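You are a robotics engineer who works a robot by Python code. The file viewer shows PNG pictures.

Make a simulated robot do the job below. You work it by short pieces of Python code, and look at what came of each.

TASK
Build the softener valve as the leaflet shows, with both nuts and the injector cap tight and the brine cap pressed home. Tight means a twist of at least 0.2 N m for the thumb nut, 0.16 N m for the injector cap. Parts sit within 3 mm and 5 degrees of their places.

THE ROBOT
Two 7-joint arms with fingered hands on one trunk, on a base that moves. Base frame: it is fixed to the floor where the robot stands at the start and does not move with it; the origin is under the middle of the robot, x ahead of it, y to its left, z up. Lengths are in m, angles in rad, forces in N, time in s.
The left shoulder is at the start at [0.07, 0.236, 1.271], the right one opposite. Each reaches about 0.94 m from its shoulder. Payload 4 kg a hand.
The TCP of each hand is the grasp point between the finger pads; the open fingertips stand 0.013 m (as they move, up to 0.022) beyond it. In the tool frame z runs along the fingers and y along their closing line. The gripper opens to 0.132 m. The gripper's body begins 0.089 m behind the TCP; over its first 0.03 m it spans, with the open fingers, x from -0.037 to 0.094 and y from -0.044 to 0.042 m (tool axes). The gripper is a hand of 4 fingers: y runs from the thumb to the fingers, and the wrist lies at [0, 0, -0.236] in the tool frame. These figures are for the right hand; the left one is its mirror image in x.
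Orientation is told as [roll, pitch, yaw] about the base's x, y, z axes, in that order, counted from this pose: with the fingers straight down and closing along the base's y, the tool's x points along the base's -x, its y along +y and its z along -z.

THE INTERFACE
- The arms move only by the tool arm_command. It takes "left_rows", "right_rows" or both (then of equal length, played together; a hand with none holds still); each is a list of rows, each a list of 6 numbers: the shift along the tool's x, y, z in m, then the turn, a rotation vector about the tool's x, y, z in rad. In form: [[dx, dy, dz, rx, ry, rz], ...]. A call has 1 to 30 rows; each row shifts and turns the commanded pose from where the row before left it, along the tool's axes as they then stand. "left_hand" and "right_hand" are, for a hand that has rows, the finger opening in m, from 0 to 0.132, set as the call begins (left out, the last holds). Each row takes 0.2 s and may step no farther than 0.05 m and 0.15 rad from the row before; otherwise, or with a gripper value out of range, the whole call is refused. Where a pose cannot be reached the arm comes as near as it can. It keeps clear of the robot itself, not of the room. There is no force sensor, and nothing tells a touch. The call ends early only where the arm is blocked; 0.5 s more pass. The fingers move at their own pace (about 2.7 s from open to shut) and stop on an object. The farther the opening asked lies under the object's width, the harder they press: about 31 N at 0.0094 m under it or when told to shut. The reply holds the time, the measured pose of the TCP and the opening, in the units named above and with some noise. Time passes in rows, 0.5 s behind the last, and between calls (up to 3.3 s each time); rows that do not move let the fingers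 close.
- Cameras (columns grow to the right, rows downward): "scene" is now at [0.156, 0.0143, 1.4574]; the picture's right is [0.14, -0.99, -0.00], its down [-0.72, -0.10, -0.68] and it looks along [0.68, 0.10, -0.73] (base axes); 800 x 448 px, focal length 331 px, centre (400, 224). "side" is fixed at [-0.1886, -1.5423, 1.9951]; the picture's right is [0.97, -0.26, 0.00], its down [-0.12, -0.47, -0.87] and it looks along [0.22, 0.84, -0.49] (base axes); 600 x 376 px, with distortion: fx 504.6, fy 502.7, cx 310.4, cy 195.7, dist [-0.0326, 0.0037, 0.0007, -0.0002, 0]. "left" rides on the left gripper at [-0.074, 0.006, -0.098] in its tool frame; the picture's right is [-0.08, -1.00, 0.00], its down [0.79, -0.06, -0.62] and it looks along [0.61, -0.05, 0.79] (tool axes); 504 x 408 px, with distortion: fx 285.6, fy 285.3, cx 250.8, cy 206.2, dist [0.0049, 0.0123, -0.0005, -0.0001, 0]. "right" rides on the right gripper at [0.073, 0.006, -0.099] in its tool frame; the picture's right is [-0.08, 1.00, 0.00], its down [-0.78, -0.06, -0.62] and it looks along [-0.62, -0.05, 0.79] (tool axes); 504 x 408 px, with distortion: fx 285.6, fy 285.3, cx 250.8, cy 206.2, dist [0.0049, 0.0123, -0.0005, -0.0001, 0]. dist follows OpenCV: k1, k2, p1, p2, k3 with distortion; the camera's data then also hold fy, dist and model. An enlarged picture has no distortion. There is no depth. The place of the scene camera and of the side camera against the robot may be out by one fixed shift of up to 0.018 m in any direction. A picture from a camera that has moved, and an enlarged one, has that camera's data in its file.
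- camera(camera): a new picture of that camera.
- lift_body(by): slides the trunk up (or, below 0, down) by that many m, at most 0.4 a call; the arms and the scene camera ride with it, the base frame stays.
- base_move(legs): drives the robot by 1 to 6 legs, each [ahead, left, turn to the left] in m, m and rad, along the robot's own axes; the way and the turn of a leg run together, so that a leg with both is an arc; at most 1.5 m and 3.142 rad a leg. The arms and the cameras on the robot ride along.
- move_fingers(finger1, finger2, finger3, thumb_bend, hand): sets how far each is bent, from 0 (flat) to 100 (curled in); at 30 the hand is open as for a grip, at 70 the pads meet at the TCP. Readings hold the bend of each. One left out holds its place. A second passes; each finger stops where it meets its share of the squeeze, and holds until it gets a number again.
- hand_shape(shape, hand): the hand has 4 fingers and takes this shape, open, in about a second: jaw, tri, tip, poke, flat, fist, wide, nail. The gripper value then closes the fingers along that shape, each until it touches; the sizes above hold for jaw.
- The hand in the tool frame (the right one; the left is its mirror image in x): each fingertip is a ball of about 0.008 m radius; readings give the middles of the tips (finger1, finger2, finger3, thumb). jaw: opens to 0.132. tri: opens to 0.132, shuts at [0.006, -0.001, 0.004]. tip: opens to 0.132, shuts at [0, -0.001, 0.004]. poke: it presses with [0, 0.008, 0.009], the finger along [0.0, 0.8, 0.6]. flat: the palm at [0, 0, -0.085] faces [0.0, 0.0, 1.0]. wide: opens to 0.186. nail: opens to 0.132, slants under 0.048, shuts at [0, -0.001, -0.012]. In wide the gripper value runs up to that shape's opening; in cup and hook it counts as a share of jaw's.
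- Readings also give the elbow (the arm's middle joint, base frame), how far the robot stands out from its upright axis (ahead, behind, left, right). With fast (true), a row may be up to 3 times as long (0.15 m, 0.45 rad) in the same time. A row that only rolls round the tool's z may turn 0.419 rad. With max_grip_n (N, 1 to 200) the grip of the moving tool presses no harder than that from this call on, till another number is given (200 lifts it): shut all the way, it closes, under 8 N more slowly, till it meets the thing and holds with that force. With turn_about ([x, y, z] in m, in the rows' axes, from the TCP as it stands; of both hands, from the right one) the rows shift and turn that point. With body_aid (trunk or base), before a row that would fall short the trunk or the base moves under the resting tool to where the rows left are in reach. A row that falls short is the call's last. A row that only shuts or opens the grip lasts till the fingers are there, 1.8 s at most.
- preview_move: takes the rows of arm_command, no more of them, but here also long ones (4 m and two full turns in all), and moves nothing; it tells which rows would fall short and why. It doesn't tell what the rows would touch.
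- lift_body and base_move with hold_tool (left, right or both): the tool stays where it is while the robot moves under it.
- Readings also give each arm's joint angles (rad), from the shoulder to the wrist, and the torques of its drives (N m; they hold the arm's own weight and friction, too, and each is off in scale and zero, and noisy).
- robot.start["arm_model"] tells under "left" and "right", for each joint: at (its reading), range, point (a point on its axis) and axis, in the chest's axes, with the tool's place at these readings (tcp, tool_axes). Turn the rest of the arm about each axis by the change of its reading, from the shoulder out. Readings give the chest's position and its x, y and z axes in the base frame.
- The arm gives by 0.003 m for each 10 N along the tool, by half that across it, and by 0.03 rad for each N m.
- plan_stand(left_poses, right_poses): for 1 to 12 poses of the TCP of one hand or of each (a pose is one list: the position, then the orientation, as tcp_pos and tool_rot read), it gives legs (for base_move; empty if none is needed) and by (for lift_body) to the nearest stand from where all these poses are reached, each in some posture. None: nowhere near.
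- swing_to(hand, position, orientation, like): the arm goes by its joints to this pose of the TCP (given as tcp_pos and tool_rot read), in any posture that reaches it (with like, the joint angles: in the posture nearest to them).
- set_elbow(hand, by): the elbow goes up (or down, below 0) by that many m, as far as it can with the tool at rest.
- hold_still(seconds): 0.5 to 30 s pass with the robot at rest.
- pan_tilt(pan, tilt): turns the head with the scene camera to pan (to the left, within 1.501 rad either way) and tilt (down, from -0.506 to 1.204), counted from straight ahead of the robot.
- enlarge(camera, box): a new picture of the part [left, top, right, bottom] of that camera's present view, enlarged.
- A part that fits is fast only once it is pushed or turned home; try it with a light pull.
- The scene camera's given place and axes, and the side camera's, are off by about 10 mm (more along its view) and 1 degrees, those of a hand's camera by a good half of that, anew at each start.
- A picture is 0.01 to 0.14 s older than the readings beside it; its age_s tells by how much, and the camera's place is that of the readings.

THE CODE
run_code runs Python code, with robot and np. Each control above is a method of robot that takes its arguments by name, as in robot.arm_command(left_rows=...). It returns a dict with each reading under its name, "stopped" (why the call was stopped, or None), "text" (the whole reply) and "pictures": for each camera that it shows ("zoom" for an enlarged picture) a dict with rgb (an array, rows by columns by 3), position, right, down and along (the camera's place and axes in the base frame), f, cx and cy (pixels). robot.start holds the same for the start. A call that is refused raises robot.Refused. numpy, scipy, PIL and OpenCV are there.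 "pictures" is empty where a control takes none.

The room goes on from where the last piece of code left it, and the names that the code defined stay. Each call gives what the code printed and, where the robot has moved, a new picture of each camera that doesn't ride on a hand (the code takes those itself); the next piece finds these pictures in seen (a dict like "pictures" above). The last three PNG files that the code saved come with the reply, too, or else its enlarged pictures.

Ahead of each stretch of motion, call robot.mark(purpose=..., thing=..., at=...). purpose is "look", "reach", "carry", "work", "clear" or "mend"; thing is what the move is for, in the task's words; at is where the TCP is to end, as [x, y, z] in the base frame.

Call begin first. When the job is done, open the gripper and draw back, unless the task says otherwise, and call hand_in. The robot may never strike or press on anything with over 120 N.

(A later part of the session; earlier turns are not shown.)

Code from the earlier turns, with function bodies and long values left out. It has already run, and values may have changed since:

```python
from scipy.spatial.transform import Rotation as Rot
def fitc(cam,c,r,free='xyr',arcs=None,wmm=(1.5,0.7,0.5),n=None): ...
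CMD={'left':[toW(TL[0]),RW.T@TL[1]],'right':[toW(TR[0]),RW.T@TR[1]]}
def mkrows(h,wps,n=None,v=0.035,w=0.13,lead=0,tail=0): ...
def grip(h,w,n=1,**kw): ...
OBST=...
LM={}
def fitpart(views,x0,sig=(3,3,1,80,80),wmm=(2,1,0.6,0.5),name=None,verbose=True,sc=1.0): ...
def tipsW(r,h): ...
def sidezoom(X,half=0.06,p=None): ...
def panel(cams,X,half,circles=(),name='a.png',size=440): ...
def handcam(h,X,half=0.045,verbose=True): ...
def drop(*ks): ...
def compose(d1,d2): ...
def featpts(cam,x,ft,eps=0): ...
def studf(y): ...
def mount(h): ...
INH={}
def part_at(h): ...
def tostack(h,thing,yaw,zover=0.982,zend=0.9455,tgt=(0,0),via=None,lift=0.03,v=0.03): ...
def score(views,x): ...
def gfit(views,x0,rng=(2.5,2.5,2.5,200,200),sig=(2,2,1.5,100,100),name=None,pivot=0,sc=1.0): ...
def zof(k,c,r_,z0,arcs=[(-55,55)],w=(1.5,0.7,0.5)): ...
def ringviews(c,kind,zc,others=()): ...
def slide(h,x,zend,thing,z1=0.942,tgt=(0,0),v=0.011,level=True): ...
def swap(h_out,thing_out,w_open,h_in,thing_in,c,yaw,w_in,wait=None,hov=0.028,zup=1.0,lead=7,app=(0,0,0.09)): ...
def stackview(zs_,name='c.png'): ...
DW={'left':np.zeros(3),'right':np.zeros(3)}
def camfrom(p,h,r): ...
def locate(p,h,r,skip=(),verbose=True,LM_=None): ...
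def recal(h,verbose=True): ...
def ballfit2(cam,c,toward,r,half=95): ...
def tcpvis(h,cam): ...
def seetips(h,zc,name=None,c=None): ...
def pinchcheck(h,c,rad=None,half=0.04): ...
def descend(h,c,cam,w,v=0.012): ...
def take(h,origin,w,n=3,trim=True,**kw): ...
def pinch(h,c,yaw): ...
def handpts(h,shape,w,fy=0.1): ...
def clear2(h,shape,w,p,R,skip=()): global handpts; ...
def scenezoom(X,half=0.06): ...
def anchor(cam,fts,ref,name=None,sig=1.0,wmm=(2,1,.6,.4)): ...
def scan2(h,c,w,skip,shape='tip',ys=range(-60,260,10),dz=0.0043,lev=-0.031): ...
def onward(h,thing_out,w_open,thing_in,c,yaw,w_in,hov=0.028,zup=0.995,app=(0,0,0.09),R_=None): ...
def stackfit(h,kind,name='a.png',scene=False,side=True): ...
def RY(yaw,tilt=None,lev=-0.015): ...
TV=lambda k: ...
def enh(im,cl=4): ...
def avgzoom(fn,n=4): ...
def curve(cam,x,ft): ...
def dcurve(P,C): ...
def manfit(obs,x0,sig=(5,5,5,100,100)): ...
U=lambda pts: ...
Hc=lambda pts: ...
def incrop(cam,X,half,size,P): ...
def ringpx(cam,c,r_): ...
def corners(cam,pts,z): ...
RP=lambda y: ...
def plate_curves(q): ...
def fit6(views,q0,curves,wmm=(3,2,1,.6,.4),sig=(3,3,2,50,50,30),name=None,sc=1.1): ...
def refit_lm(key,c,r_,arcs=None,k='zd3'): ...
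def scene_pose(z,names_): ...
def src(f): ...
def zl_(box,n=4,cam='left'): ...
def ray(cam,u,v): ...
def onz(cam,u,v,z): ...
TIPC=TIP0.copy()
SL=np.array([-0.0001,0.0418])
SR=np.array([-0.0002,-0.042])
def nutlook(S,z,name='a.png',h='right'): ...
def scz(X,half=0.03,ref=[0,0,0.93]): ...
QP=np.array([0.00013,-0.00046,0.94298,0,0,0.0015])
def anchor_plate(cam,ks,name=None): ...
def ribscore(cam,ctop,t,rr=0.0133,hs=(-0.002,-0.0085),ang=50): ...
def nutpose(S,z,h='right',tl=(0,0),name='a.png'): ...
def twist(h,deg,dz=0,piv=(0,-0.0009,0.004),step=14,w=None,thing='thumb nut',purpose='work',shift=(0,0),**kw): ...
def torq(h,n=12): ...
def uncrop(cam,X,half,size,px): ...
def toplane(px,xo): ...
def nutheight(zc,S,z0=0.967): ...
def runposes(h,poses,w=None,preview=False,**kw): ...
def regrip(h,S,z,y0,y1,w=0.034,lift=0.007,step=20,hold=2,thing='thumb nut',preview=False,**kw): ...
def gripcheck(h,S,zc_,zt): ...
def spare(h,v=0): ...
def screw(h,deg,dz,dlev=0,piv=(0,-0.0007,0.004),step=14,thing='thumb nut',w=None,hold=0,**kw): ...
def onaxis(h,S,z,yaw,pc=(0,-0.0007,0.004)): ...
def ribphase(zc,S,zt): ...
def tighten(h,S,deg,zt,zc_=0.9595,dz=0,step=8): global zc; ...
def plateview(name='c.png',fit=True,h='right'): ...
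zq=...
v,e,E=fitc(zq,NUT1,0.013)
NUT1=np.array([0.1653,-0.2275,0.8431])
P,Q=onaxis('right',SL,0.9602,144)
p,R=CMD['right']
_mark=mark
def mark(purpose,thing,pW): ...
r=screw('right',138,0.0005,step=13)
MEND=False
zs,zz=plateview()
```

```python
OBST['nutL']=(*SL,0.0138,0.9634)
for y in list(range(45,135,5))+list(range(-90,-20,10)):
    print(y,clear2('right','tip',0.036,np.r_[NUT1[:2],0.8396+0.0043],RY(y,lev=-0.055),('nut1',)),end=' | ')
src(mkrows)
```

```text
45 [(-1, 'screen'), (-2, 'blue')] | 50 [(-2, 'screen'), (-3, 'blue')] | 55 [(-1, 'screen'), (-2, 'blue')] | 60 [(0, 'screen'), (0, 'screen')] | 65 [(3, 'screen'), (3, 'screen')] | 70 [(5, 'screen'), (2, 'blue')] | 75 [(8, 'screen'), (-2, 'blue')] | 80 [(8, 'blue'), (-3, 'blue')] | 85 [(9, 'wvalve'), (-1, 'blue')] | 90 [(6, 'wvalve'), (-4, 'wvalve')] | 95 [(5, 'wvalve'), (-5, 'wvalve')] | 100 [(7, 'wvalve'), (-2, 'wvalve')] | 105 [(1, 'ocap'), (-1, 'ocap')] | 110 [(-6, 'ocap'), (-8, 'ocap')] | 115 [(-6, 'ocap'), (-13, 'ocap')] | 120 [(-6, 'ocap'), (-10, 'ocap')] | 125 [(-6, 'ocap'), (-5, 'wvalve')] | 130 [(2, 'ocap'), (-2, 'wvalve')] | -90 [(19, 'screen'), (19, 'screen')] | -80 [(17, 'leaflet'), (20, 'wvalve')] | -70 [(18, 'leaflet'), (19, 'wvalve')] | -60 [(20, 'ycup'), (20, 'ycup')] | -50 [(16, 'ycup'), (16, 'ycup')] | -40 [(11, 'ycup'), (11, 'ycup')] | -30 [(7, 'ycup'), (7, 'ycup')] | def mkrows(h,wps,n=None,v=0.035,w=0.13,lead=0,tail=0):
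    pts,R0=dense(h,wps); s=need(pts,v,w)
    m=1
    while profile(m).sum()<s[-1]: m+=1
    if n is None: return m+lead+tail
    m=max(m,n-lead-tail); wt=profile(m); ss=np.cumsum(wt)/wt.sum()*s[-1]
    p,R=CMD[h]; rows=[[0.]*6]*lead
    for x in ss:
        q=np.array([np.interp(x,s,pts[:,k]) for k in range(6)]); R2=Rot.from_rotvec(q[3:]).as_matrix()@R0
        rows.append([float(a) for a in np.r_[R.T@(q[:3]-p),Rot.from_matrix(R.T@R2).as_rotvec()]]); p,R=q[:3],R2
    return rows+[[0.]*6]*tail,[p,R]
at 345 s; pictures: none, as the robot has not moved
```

```python
from scipy.interpolate import PchipInterpolator
def keyposes(h,y0,keys,lev0=None):
    p,R=CMD[h]; lev0=-np.arcsin(R[2,1]) if lev0 is None else lev0
    K=np.array([[0,*p,y0,lev0]]+[[k[0],*k[1],k[2],k[3]] for k in keys],float)
    K=np.r_[[np.r_[-1,K[0,1:]]],K,[np.r_[K[-1,0]+1,K[-1,1:]]]]
    f=PchipInterpolator(K[:,0],K[:,1:]); dr=Rot.from_matrix(RY(y0,lev=lev0).T@R).as_rotvec(); out=[]
    assert np.linalg.norm(dr)<0.15, dr
    for i in range(1,int(keys[-1][0])+1):
        x=f(i); out.append((x[:3],RY(x[3],lev=x[4])@Rot.from_rotvec(dr*max(0,1-i/5)).as_matrix()))
    st=[(np.linalg.norm(b[0]-a[0]),Rot.from_matrix(a[1].T@b[1]).magnitude()) for a,b in zip([(p,R)]+out,out)]
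    print('max step',np.max(st,0).round(3)); return out,bool(np.max(st,0)[0]>0.0499 or np.max(st,0)[1]>0.1499)
def flow(h,y0,keys,w=None,preview=False,check=None,**kw):
    poses,fast=keyposes(h,y0,keys)
    if check is not None: print('min clearance',min((clear2(h,check[0],check[1],P,Q,check[2])[0]+(i,) for i,(P,Q) in enumerate(poses) if i>=check[3])))
    if fast and not preview: kw['fast']=True
    return runposes(h,poses,w,preview,**kw)
def pinchL(h,c,yaw,lev=-0.055): R=RY(yaw,lev=lev); return np.array(c,float)-R@TIPC-DW[h]
cN=np.r_[NUT1[:2],0.8394]; hv=pinchL('right',cN+[0,0,0.028],-55); p,R=CMD['right']
keys=[(2,p+[0,0.001,0.001],282,-0.065),(5,[0,0.038,0.995],268,-0.06),(12,[0.03,-0.10,1.0],150,-0.055),(19,[0.14,-0.21,0.97],10,-0.055),(23,hv+[0,0,0.04],-52,-0.055),(27,hv,-55,-0.055)]
flow('right',282,keys,preview=True,check=('tip',0.038,('nut1',),3))
```

```text
max step [0.027 0.368]
min clearance (14, 'nutL', 3)
27 rows ['every row is in reach']
at 345 s; pictures: scene, side
```

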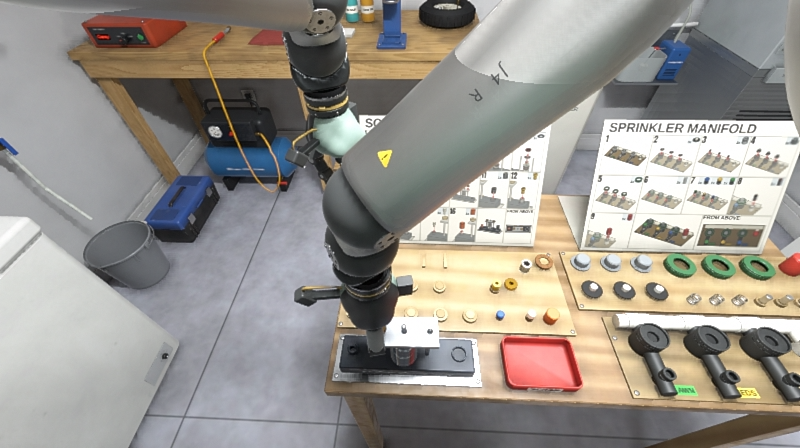

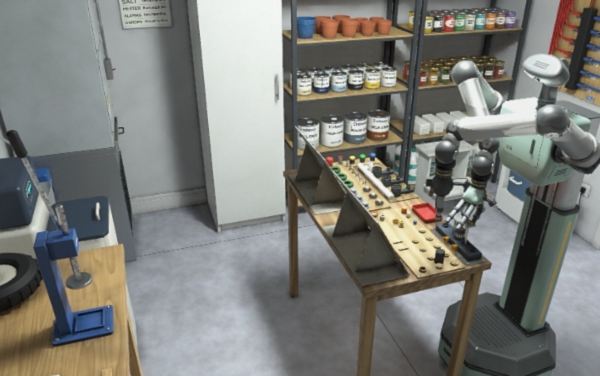

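```python
mark('clear','thumb nut',p+[0,0,0.03]); r=grip('right',0.038,n=2)
keys=[(4,[0,0.038,0.995],268,-0.06),(12,[0.03,-0.10,1.0],150,-0.055),(20,[0.14,-0.21,0.97],10,-0.055),(25,hv+[0,0,0.035],-52,-0.055),(28,hv,-55,-0.055)]
mark('reach','thumb nut',hv)
r=flow('right',282,keys)
zc=handcam('right',cN,0.045)
v,e,E=fitc(zc,NUT1,0.0048); print((v*1000).round(2),e,len(E))
panel([zc,sidezoom(cN,0.05)],cN+[0,0,0.01],0.045,[(NUT1,0.013),(NUT1,0.0048)],'a.png',600)
zs,zz=plateview()
qq=fit6([(zs,['L','far','R','hR']),(zz,['R','L','far','near'])],QP,plate_curves,sig=(1,1,2,50,50,30))
```

```text
t346.4 right W [  0.7  42.9 964.1] yaw -78.2 err [ 0.4  0.7 -0.6] [ 0. -1. -3.] w 39.5 q [ 2.31 -0.19 -2.2   2.05 -0.62  0.29 -2.71] zc 1.2703
  tips [[23.3, 102.4, -11.9], [0.1, 25.9, 4.0], [-23.2, 102.2, -12.3], [-0.3, -29.3, 3.1]] [2.0, 59.0, 1.0, 58.0]
max step [0.024 0.326]
t353.0 right W [ 165.  -226.6  873.2] yaw -54.7 err [0.5 0.2 1.4] [2. 4. 6.] w 39.6 q [ 1.74  0.68 -2.09  1.78 -1.09  0.02  2.08] zc 1.2693
   [1.0, 59.0, 1.0, 58.0] [[23.3, 102.4, -11.9], [0.1, 25.9, 4.0], [-23.2, 102.2, -12.3], [-0.3, -29.3, 3.1]] [19.19, -0.33, 8.24, 0.17, -0.02, 0.04, 0.21]
locate right d [-0.3 -0.9 -0.   1.2 -1.2  0.1] n 4 res 0.23 []
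[ 165.18 -227.11  843.1     4.55] 0.11265112458432856 72
scene d [ 0.22 -0.57  0.41  0.18  0.29  0.1 ] 8 1.07
fit6 [ -0.04  -0.61 943.08  -1.8   -1.    17.48] [('L', 0.05, 0.08, 24), ('far', 0.03, 0.05, 24), ('R', 0.06, 0.08, 24), ('hR', -0.1, 0.41, 37), ('R', -0.03, 0.08, 24), ('L', 0.02, 0.05, 19), ('far', -0.02, 0.08, 24), ('near', 0.02, 0.03, 24)]
at 353 s; pictures: scene, side, a.png, c.png
```

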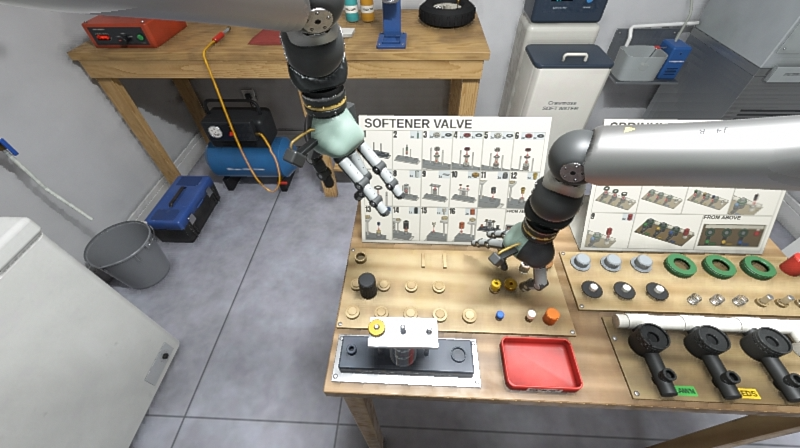

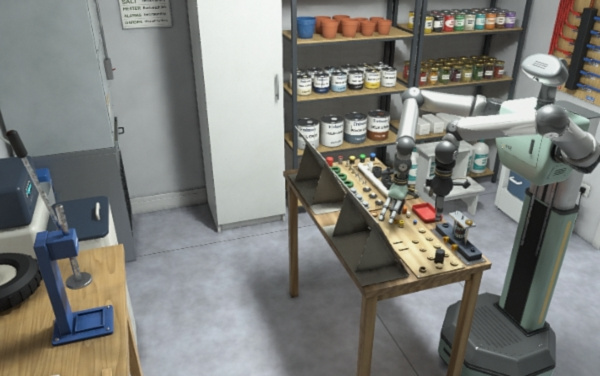

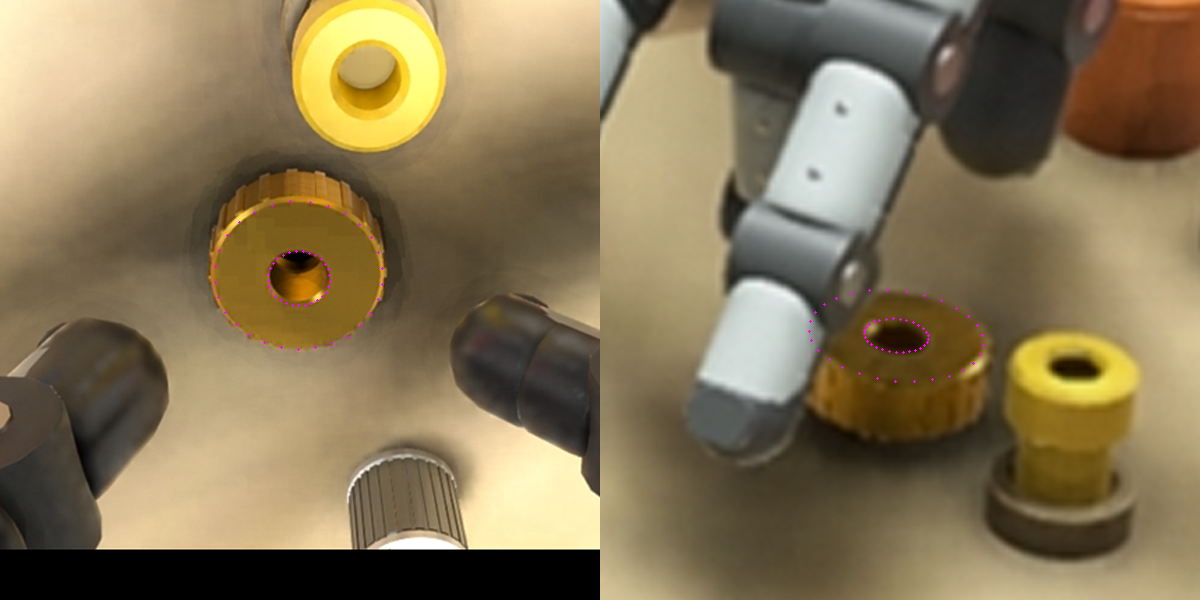

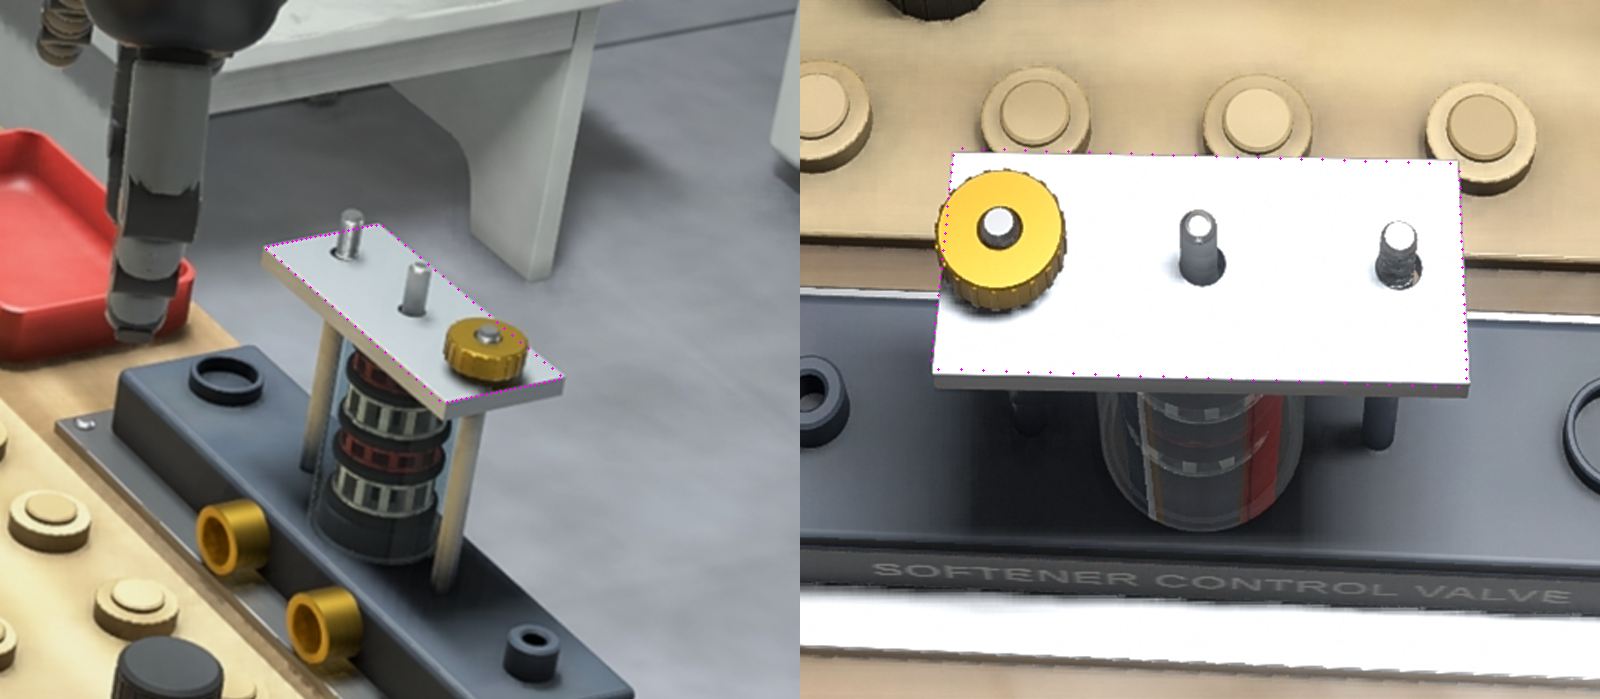

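```python
NUT1=np.array([0.1652,-0.2273,0.8431]); LM['nut1_i']=(NUT1,0.0047); cN=np.r_[NUT1[:2],0.8394]
r=descend('right',cN,zc,None)
zc=pinchcheck('right',cN)
panel([zc,sidezoom(cN,0.05)],cN+[0,0,0.003],0.035,[(NUT1,0.013),(NUT1,0.0048)],'a.png',600)
print(r['right_fingertips'],r['right_joint torques']); ZN0=zc
```

```text
tips read [ 166.4 -227.7  869.2] seen [ 165.6 -227.2  868.6] aim [ 165.2 -227.3  839.4]
t354.4 right W [ 164.3 -226.6  843.9] yaw -54.7 err [0.4 0.2 1.5] [0. 3. 6.] w 39.6 q [ 1.71  0.65 -2.13  1.75 -1.03  0.    2.08] zc 1.2666
locate right d [-0.9 -1.1 -0.8  0.6 -0.6 -0.2] n 3 res 0.3 []
pinch off (tool axes) seen [ 1.  -0.7 -0.4] read [-0.6  0.2 -0.5]
[[0.0233, 0.1024, -0.0119], [0.0001, 0.0259, 0.004], [-0.0232, 0.1022, -0.0123], [-0.0003, -0.0293, 0.0031]] [17.49, -0.16, 8.08, 0.02, 0.43, 0.14, 0.26]
at 354 s; pictures: scene, side, a.png
```

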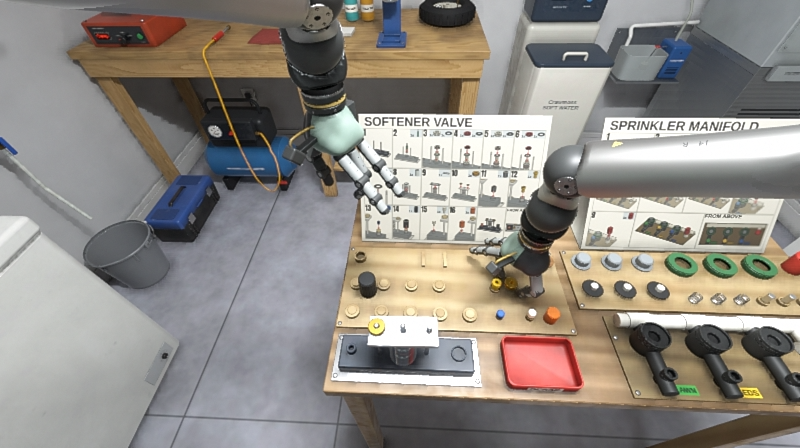

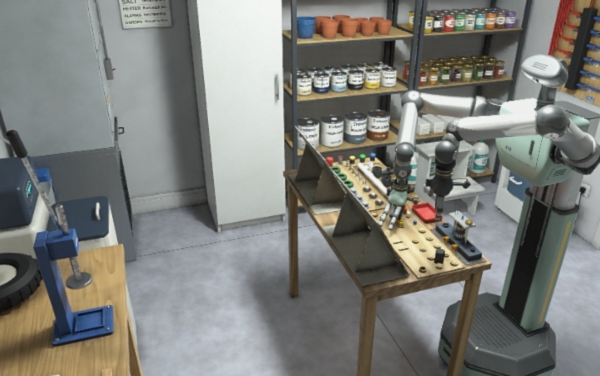

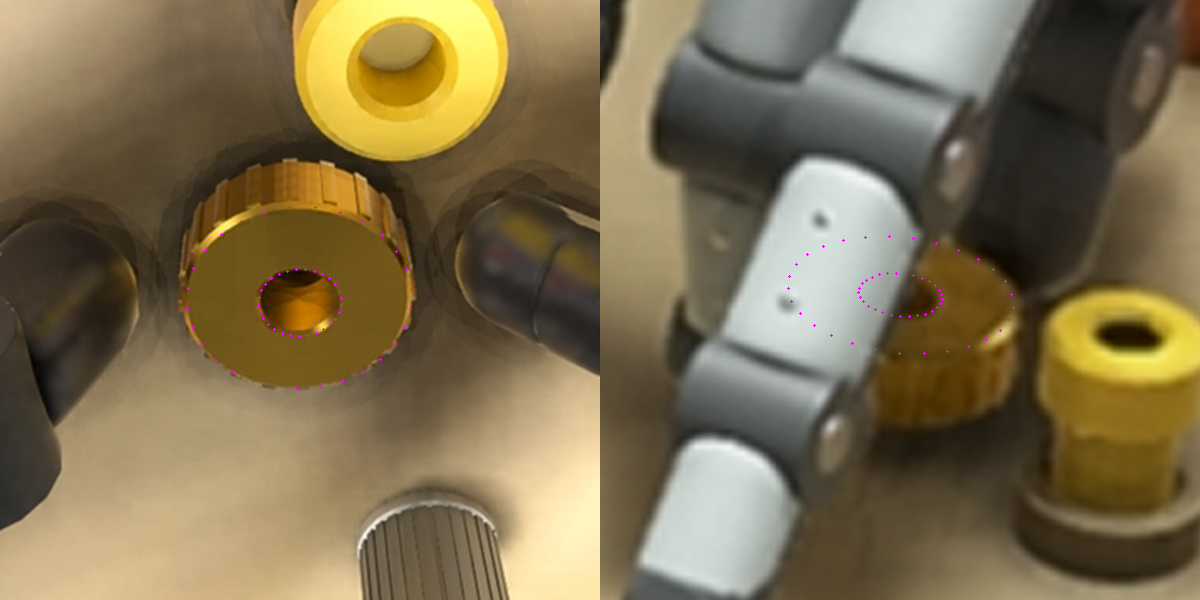

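```python
r=take('right',np.r_[NUT1[:2],0.8294],0.020,n=6,max_grip_n=11)
ZN1=handcam('right',cN,0.035); drop('nut1')
assert r['right_grip_width']>0.0215
p,R=CMD['right']; Rt=RY(280,lev=-0.06); pe=np.r_[SR,0.985]-Rt@INH['right']+[0.0012,-0.0001,0]
keys=[(4,p+[0,0,0.035],-52,-0.055),(10,[0.13,-0.215,0.965],20,-0.055),(18,[0.035,-0.13,1.008],170,-0.06),(26,pe+[0,-0.002,0.006],275,-0.06),(29,pe,280,-0.06)]
mark('carry','thumb nut',pe-[0,0,0.032])
r=flow('right',-55,keys,check=('tip',0.024,(),4))
X=np.r_[SR,0.985]
zc=handcam('right',X,0.035); zs=avgzoom(lambda:sidezoom(X,0.05),3); zz2=scz(X)
panel([ZN1],cN+[0,0,0.003],0.035,[],'b.png',600)
panel([zc,zs,zz2],X,0.035,[([*SR,0.999],0.013),([*SR,0.999],0.0048),([*SR,0.9664],0.003)],'a.png',600)
```

```text
t356.9 right W [ 164.4 -226.2  843.7] yaw -55.3 err [0.6 0.6 1.3] [ 1. -3. -5.] w 24.0 q [ 1.71  0.66 -2.13  1.76 -1.03 -0.01  2.09] zc 1.2666
  tips [[-0.6, 16.5, 3.8], [0.1, -20.9, 2.7]]
locate right d [-0.7 -1.1 -0.8  0.4 -0.2 -0.4] n 4 res 0.15 []
max step [0.02  0.359]
min clearance (23, 'studR', 28)
t363.9 right W [ -1.6 -41.3 997.7] yaw -80.1 err [-1.5 -0.2 -0.3] [-0.  2. -3.] w 23.2 q [ 2.33  0.12 -2.15  2.25 -0.78  0.27 -2.8 ] zc 1.2674
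   [27.0, 64.0, 27.0, 63.0] [[23.2, 76.6, 4.1], [-0.4, 17.9, 4.4], [-22.9, 78.9, 2.8], [0.1, -20.9, 2.7]] [14.3, 5.1, 5.68, -2.57, -0.22, -0.12, 0.27]
locate right d [-0.3 -0.5 -0.9  1.8 -0.2  2.2] n 3 res 1.03 []
scene d [-0.23 -0.6  -0.45  0.23 -0.13 -0.11] 6 1.37
at 364 s; pictures: scene, side, b.png, a.png
```

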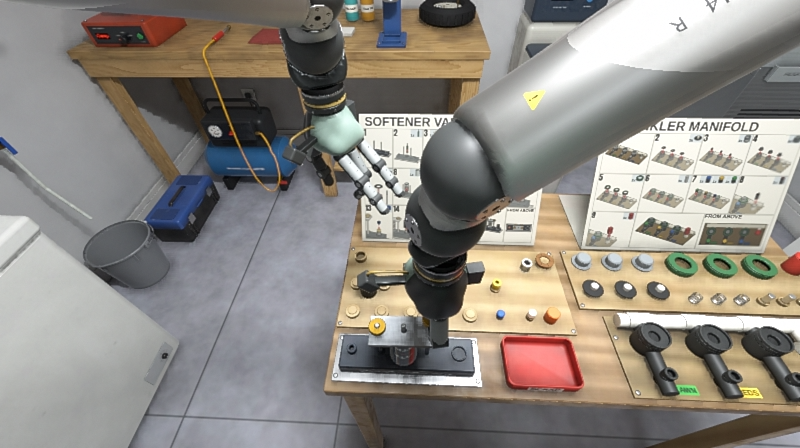

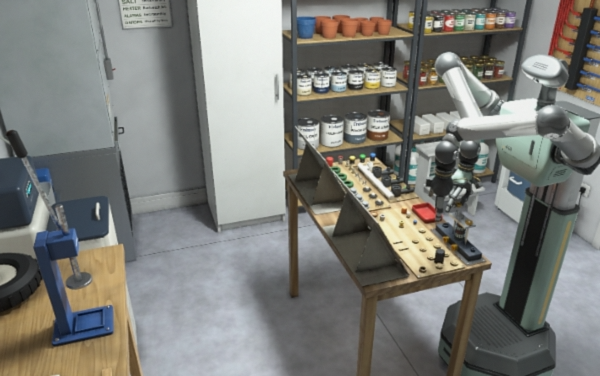

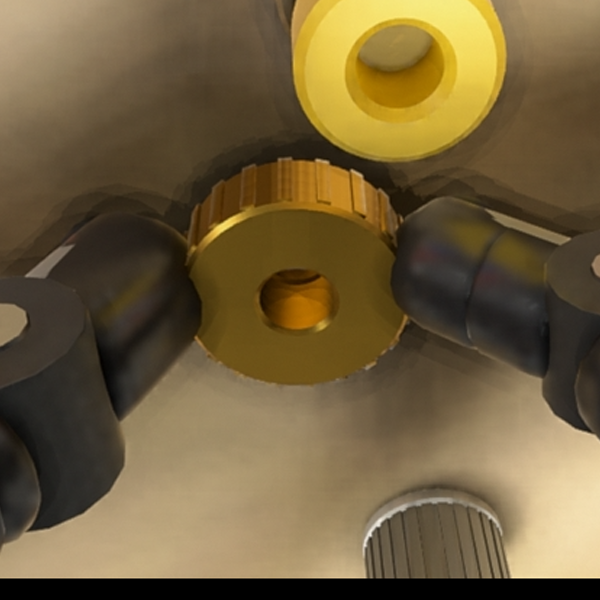

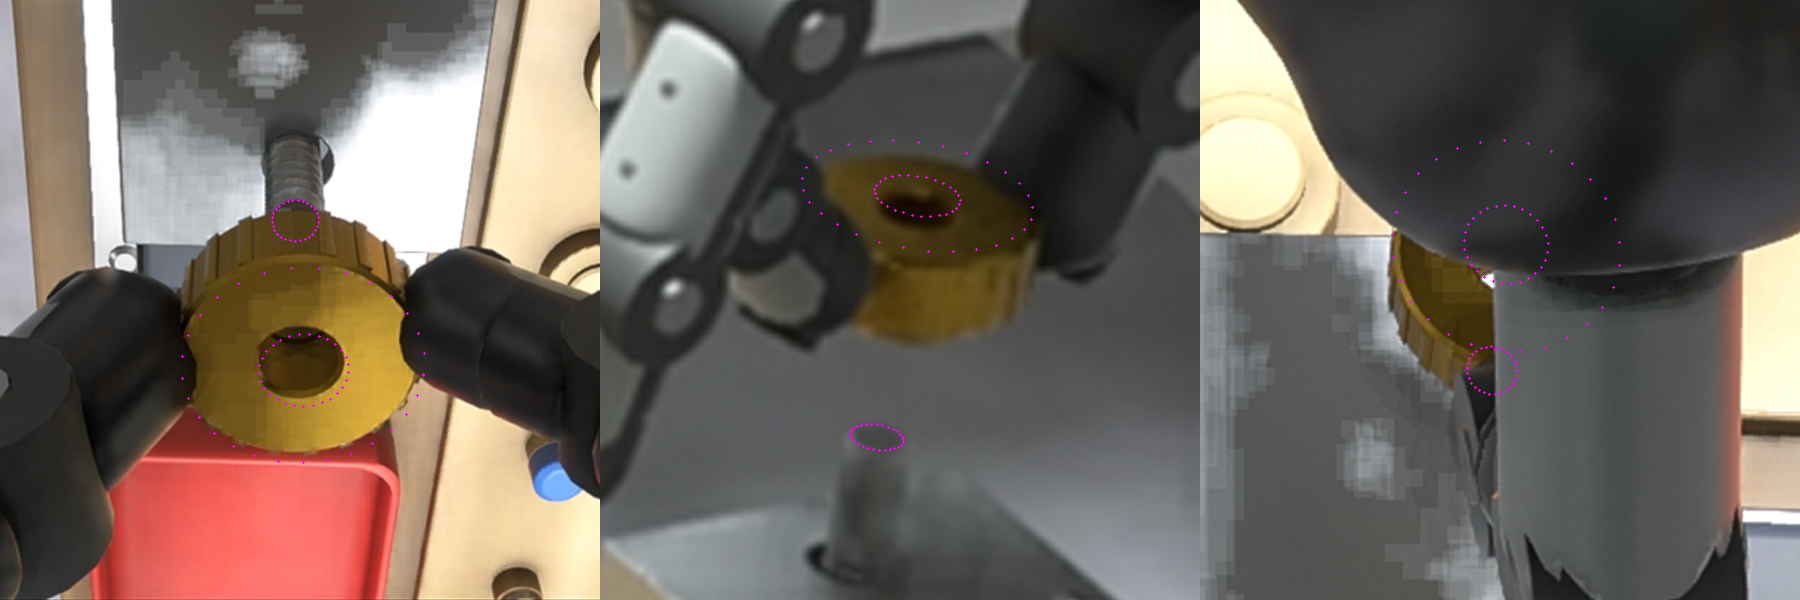

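```python
NH=0.0143
QP2=qq.copy()
fh=[('c',NH,0.00492,[(-180,180)]),('c',NH,0.0129,[(135,225)])]
fs=[('c',NH,0.0129,[(110,215)]),('s',0.0055,0.0125,0.0137,(1,))]
fz=[('s',0.006,0.012,0.0137,(-1,))]
xn=gfit([(zc,fh),(zs,fs),(zz2,fz)],[*SR,0.9835,0,0],rng=(2,2,2,60,60),sig=(2,2,1.5,30,30),name='c.png',pivot=0.014,sc=1.3)
for zt in (0.997,0.998,0.999):
    v,e,E=fitc(zc,np.r_[SR+[0,0.0005],zt],0.0049,wmm=(1.5,.7,.4,.3)); print('hole',(v*1000).round(2),e,len(E))
ex,ey=CMD['right'][1][:2,0],CMD['right'][1][:2,1]; ey=ey/np.linalg.norm(ey)
for ty in np.arange(-0.06,0.07,0.02): print(round(ty,2),[round(float(ribscore(zc,v[:3],ey*ty+ex*tx)),3) for tx in (-0.04,0,0.04)])
xs=fitpart([(zc,[('s',0.951,0.961,0.0039)])],[*SR,0,0,0],sig=(1,1,1e-3,1e-3,1e-3))
xs=fitpart([(zs,[('s',0.953,0.963,0.0039),('c',0.9664,0.003,None)])],[*SR,0,0,0],sig=(1,1,1e-3,1e-3,1e-3))
zh=handcam('right',[0,-0.02,0.96],0.05,verbose=True)
v,e,E=fitc(zh,np.r_[SR+[0.0007,-0.0006],0.949],0.0049,arcs=[(-110,110)],free='xy'); print('platehole',(v*1000).round(2),e,len(E),plate_curves(QP2)['hR'].mean(0))
```

```text
global [  0.  -42.1 982.9 -31.5  -6.8] 3.89
fit [ -0.6  -42.42 982.49  -3.46  -8.01] sd [ 0.17  0.12  0.11 13.07  8.31] res [(-0.01, 0.02, 54), (-0.02, 0.06, 15), (-0.0, 0.18, 17), (0.29, 0.46, 14), (0.03, 0.03, 14)]
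hole [ -0.65 -42.37 997.     4.89] 0.02306984198715596 65
hole [ -0.72 -41.65 998.     4.85] 0.021836530867170714 65
hole [ -0.8  -40.92 999.     4.8 ] 0.02162153888893784 65
-0.06 [0.539, 0.556, 0.573]
-0.04 [0.68, 0.709, 0.735]
-0.02 [0.809, 0.848, 0.873]
0.0 [0.852, 0.894, 0.915]
0.02 [0.783, 0.822, 0.832]
0.04 [0.641, 0.687, 0.713]
0.06 [0.526, 0.562, 0.58]
fit [ -0.21 -40.75   0.    -0.     0.  ] sd [0.04 0.3  0.   0.   0.  ] res [(0.07, 0.11, 24)]
fit [ -0.09 -41.79  -0.     0.     0.  ] sd [0.09 0.1  0.   0.   0.  ] res [(0.09, 0.3, 27), (-0.21, 0.21, 60)]
locate right d [ 0.9 -0.2  0.   3.5 -2.2 -0.2] n 4 res 1.18 ['g4p']
platehole [  1.52 -43.84 949.     4.9 ] 0.14320294233474742 43 [ 0.0007 -0.0425  0.9492]
at 364 s; pictures: none, as the robot has not moved
```

View /workdir/runs/start0/c.png

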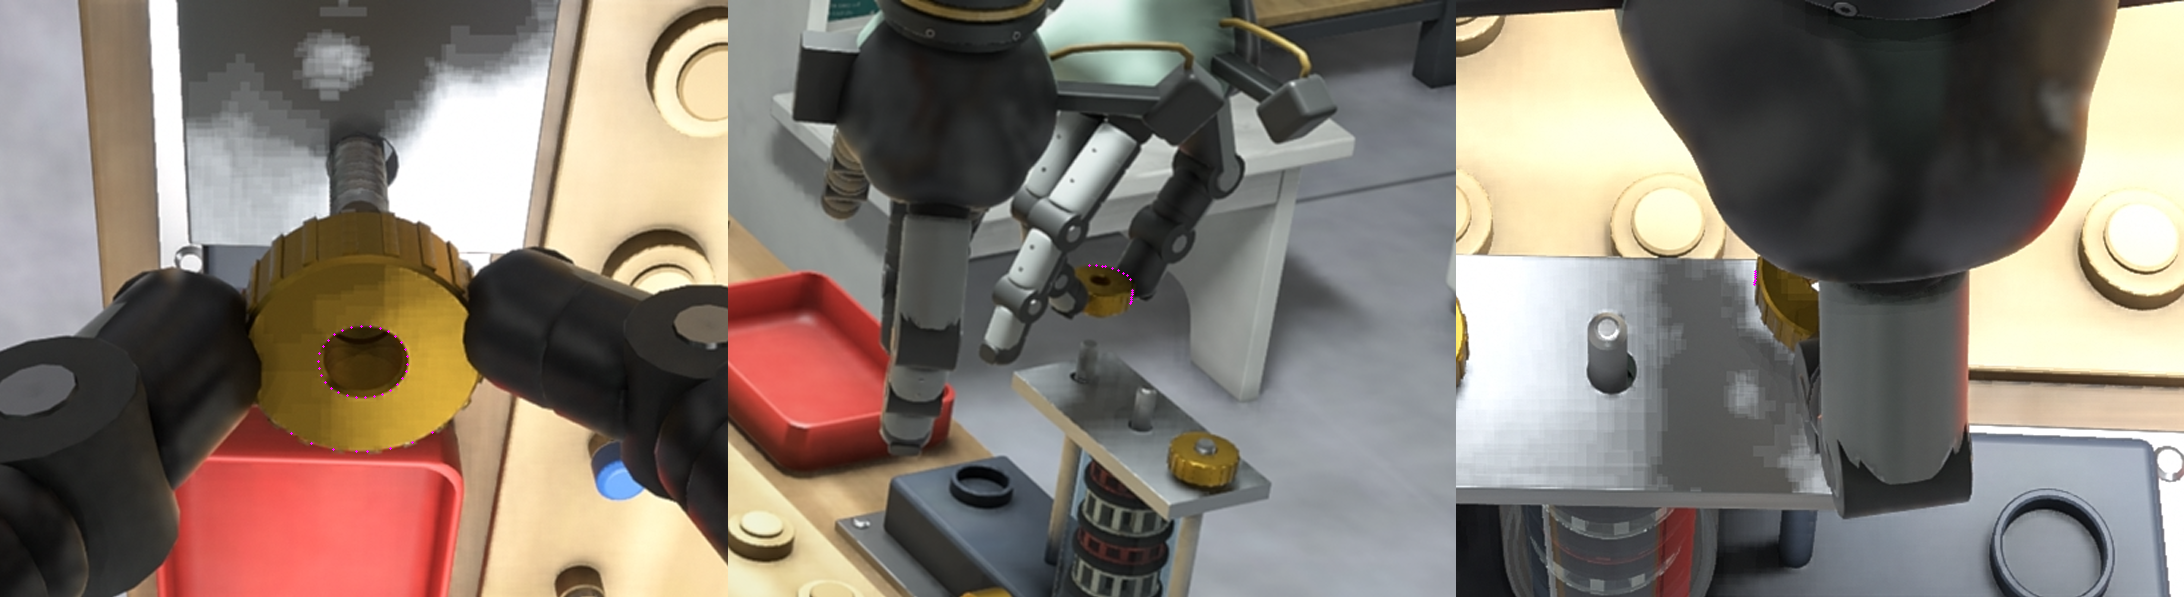

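```python
p,R=CMD['right']
r=runposes('right',[(p+np.array([0.0001,0.0004,-0.0145])*s,R) for s in (0.2,0.55,0.85,1)])
X=np.r_[SR,0.974]
def nutfit(S,z0,fs,fz,h='right'):
    X=np.r_[S,z0+0.008]
    zc=handcam(h,X,0.035); zs=avgzoom(lambda:sidezoom(X,0.05),3); zz2=scz(X)
    xn=gfit([(zc,fh),(zs,fs),(zz2,fz)],[*S,z0,0,0],rng=(2,2,2,20,20),sig=(2,2,1.5,15,15),name='c.png',pivot=0.014,sc=1.3)
    v,e,E=fitc(zc,xn[:3]+[0,0,NH],0.0049,wmm=(1,.7,.4,.3)); print('hole',(v*1000).round(2),e,len(E))
    panel([zc,zs,zz2],X,0.03,[([*S,xn[2]+NH],0.0129),([*S,xn[2]+NH],0.0049),([S[0]+0.0009,S[1]-0.0005,0.949],0.0049)],'a.png',600); return xn,zc,zs,zz2
xn,zc,zs,zz2=nutfit(SR,0.968,fs,fz)
```

```text
t365.3 right W [ -0.8 -40.4 981.8] yaw -80.1 err [-0.8  0.3 -1.7] [-0.  2. -3.] w 23.2 q [ 2.29  0.1  -2.17  2.24 -0.78  0.23 -2.8 ] zc 1.2674
   [27.0, 64.0, 27.0, 63.0] [[23.2, 76.6, 4.1], [-0.4, 17.9, 4.4], [-22.9, 78.9, 2.8], [0.1, -20.9, 2.7]] [14.37, 4.23, 5.38, -2.49, -0.08, -0.14, 0.2]
locate right d [-0.  -0.3 -0.9  1.2  0.4  3.2] n 3 res 1.03 []
scene d [-0.14 -0.75 -0.68  0.17 -0.21 -0.24] 7 1.52
global [  0.8 -42.4 966.1   3.9  19.3] 3.79
fit [  0.5  -42.57 965.94   9.13  15.74] sd [ 0.15  0.12  0.12 11.02  7.77] res [(0.0, 0.03, 53), (-0.06, 0.08, 15), (0.07, 0.17, 17), (0.54, 0.54, 14), (0.04, 0.06, 14)]
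hole [  0.64 -42.35 980.24   4.95] 0.016563241833080763 65
at 365 s; pictures: scene, side, a.png
```

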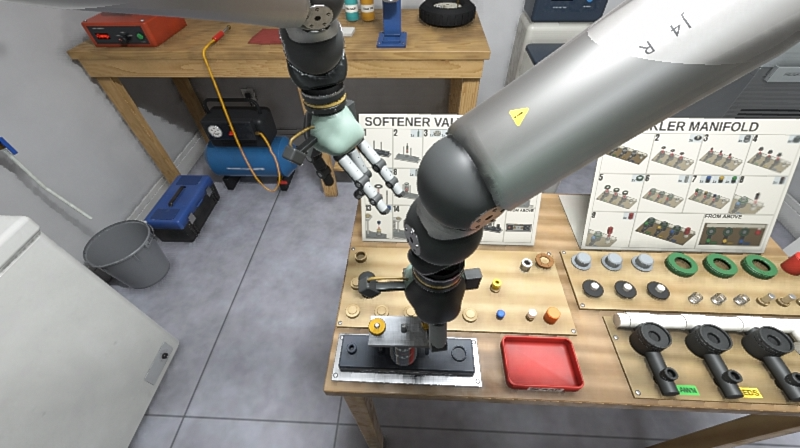

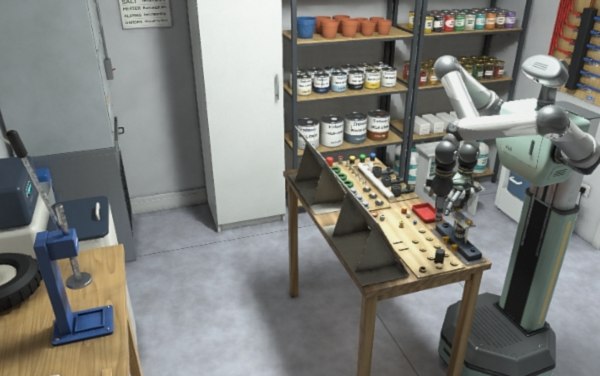

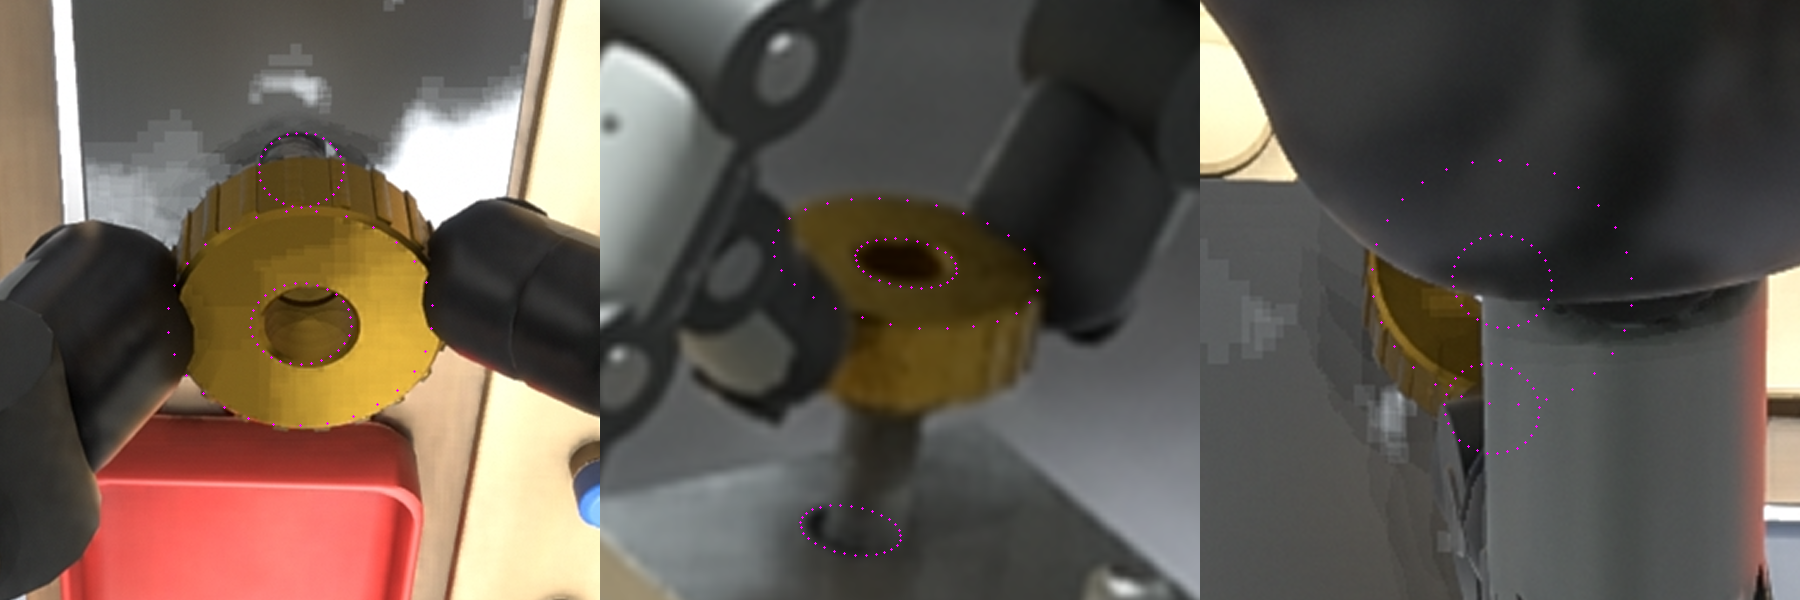

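```python
p,R=CMD['right']
r=runposes('right',[(p+[-0.0006,0.0003,0],R),(p+[-0.0007,0.0003,-0.001],R),(p+[-0.0007,0.0003,-0.0025],R),(p+[-0.0007,0.0003,-0.004],R)])
xn,zc,zs,zz2=nutfit(SR,0.963,fs,fz)
```

```text
t366.3 right W [ -0.5 -38.8 979.6] yaw -80.1 err [0.2 1.6 0.1] [-0.  2. -3.] w 23.3 q [ 2.28  0.09 -2.17  2.24 -0.78  0.22 -2.8 ] zc 1.2674
   [27.0, 64.0, 27.0, 63.0] [[23.2, 76.6, 4.1], [-0.4, 17.9, 4.4], [-22.9, 78.9, 2.8], [0.1, -20.9, 2.7]] [14.74, 4.29, 5.7, -2.58, -0.09, -0.14, 0.22]
locate right d [-0.  -0.8 -0.1 -1.8 -2.8  2.5] n 4 res 1.12 []
scene d [-0.16 -0.72 -0.36  0.12 -0.18 -0.39] 8 1.39
global [  0.5 -42.  962.5  12.6  18.1] 3.79
fit [  0.29 -42.14 962.49  19.41  31.57] sd [ 0.16  0.13  0.14 11.5   8.79] res [(0.02, 0.03, 57), (-0.03, 0.06, 15), (0.68, 0.68, 17), (0.01, 0.13, 14), (0.08, 0.08, 14)]
hole [  0.53 -41.65 976.79   5.01] 0.008762833243461833 69
at 366 s; pictures: scene, side, a.png
```

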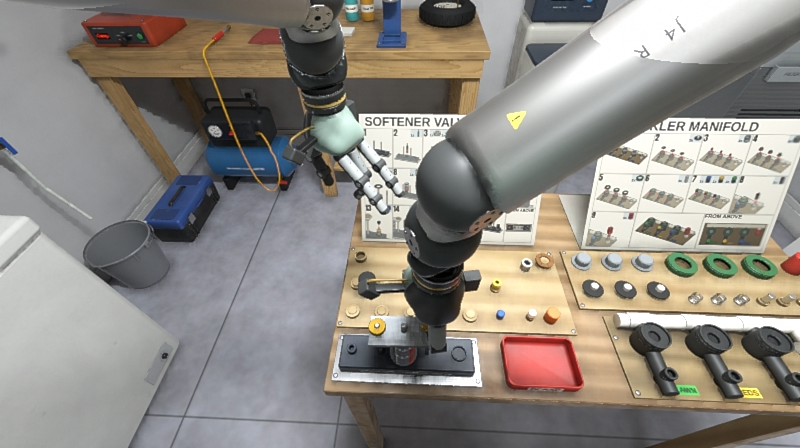

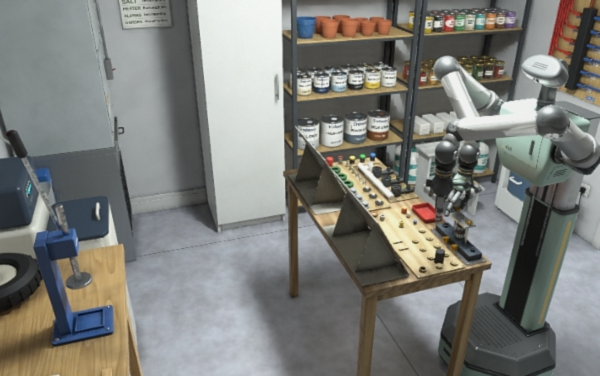

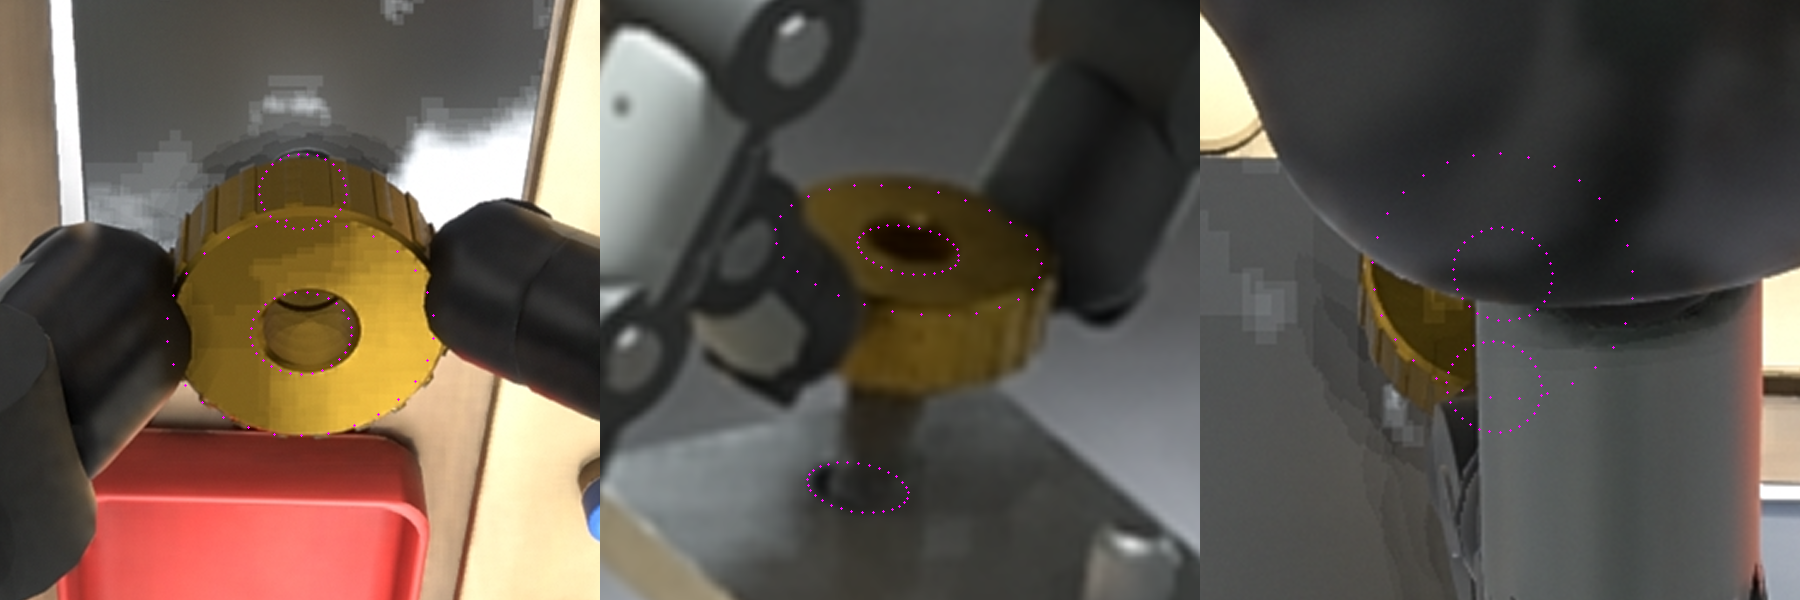

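```python
p,R=CMD['right']
r=runposes('right',[(p+np.array([-0.0003,-0.0003,-0.0108])*s,R) for s in (0.2,0.45,0.7,0.88,1)])
mark('work','thumb nut',CMD['right'][0])
r=spare('right')
zc=gripcheck('right',SR,0.964,0.968)
```

```text
t367.7 right W [ -1.8 -39.5 969.1] yaw -80.0 err [-0.8  1.2  0.4] [-1.  1. -1.] w 23.3 q [ 2.26  0.08 -2.19  2.24 -0.77  0.19 -2.8 ] zc 1.2675
   [27.0, 64.0, 27.0, 63.0] [[23.2, 76.6, 4.1], [-0.4, 17.9, 4.4], [-22.9, 78.9, 2.8], [0.2, -19.6, 2.8]] [13.61, 4.48, 5.08, -1.01, -0.03, 0.35, 0.25]
t368.6 right W [ -1.9 -39.5 969.1] yaw -80.0 err [-0.9  1.2  0.4] [-2.  3. -1.] w 101.4 q [ 2.26  0.08 -2.18  2.24 -0.77  0.19 -2.8 ] zc 1.2675
   [12.0, 64.0, 11.0, 63.0] [[23.4, 93.1, -5.5], [-0.4, 17.9, 4.4], [-22.7, 94.4, -6.0], [0.2, -19.6, 2.8]] [13.22, 3.82, 4.99, -0.62, -0.06, 0.56, 0.27]
locate right d [ 0.   0.1 -0.2  0.5 -0.8  4.1] n 4 res 0.75 []
stud [ -0.27 -41.83 966.4    3.03] 0.011 hole [ -0.02 -41.8  968.62   4.61] 0.096 nut top 968.63 rim [ -0.33 -41.51 968.63  12.91] 968.19
pinch off [ 1.8 -0.  -1.6]
at 369 s; pictures: scene, side, a.png
```

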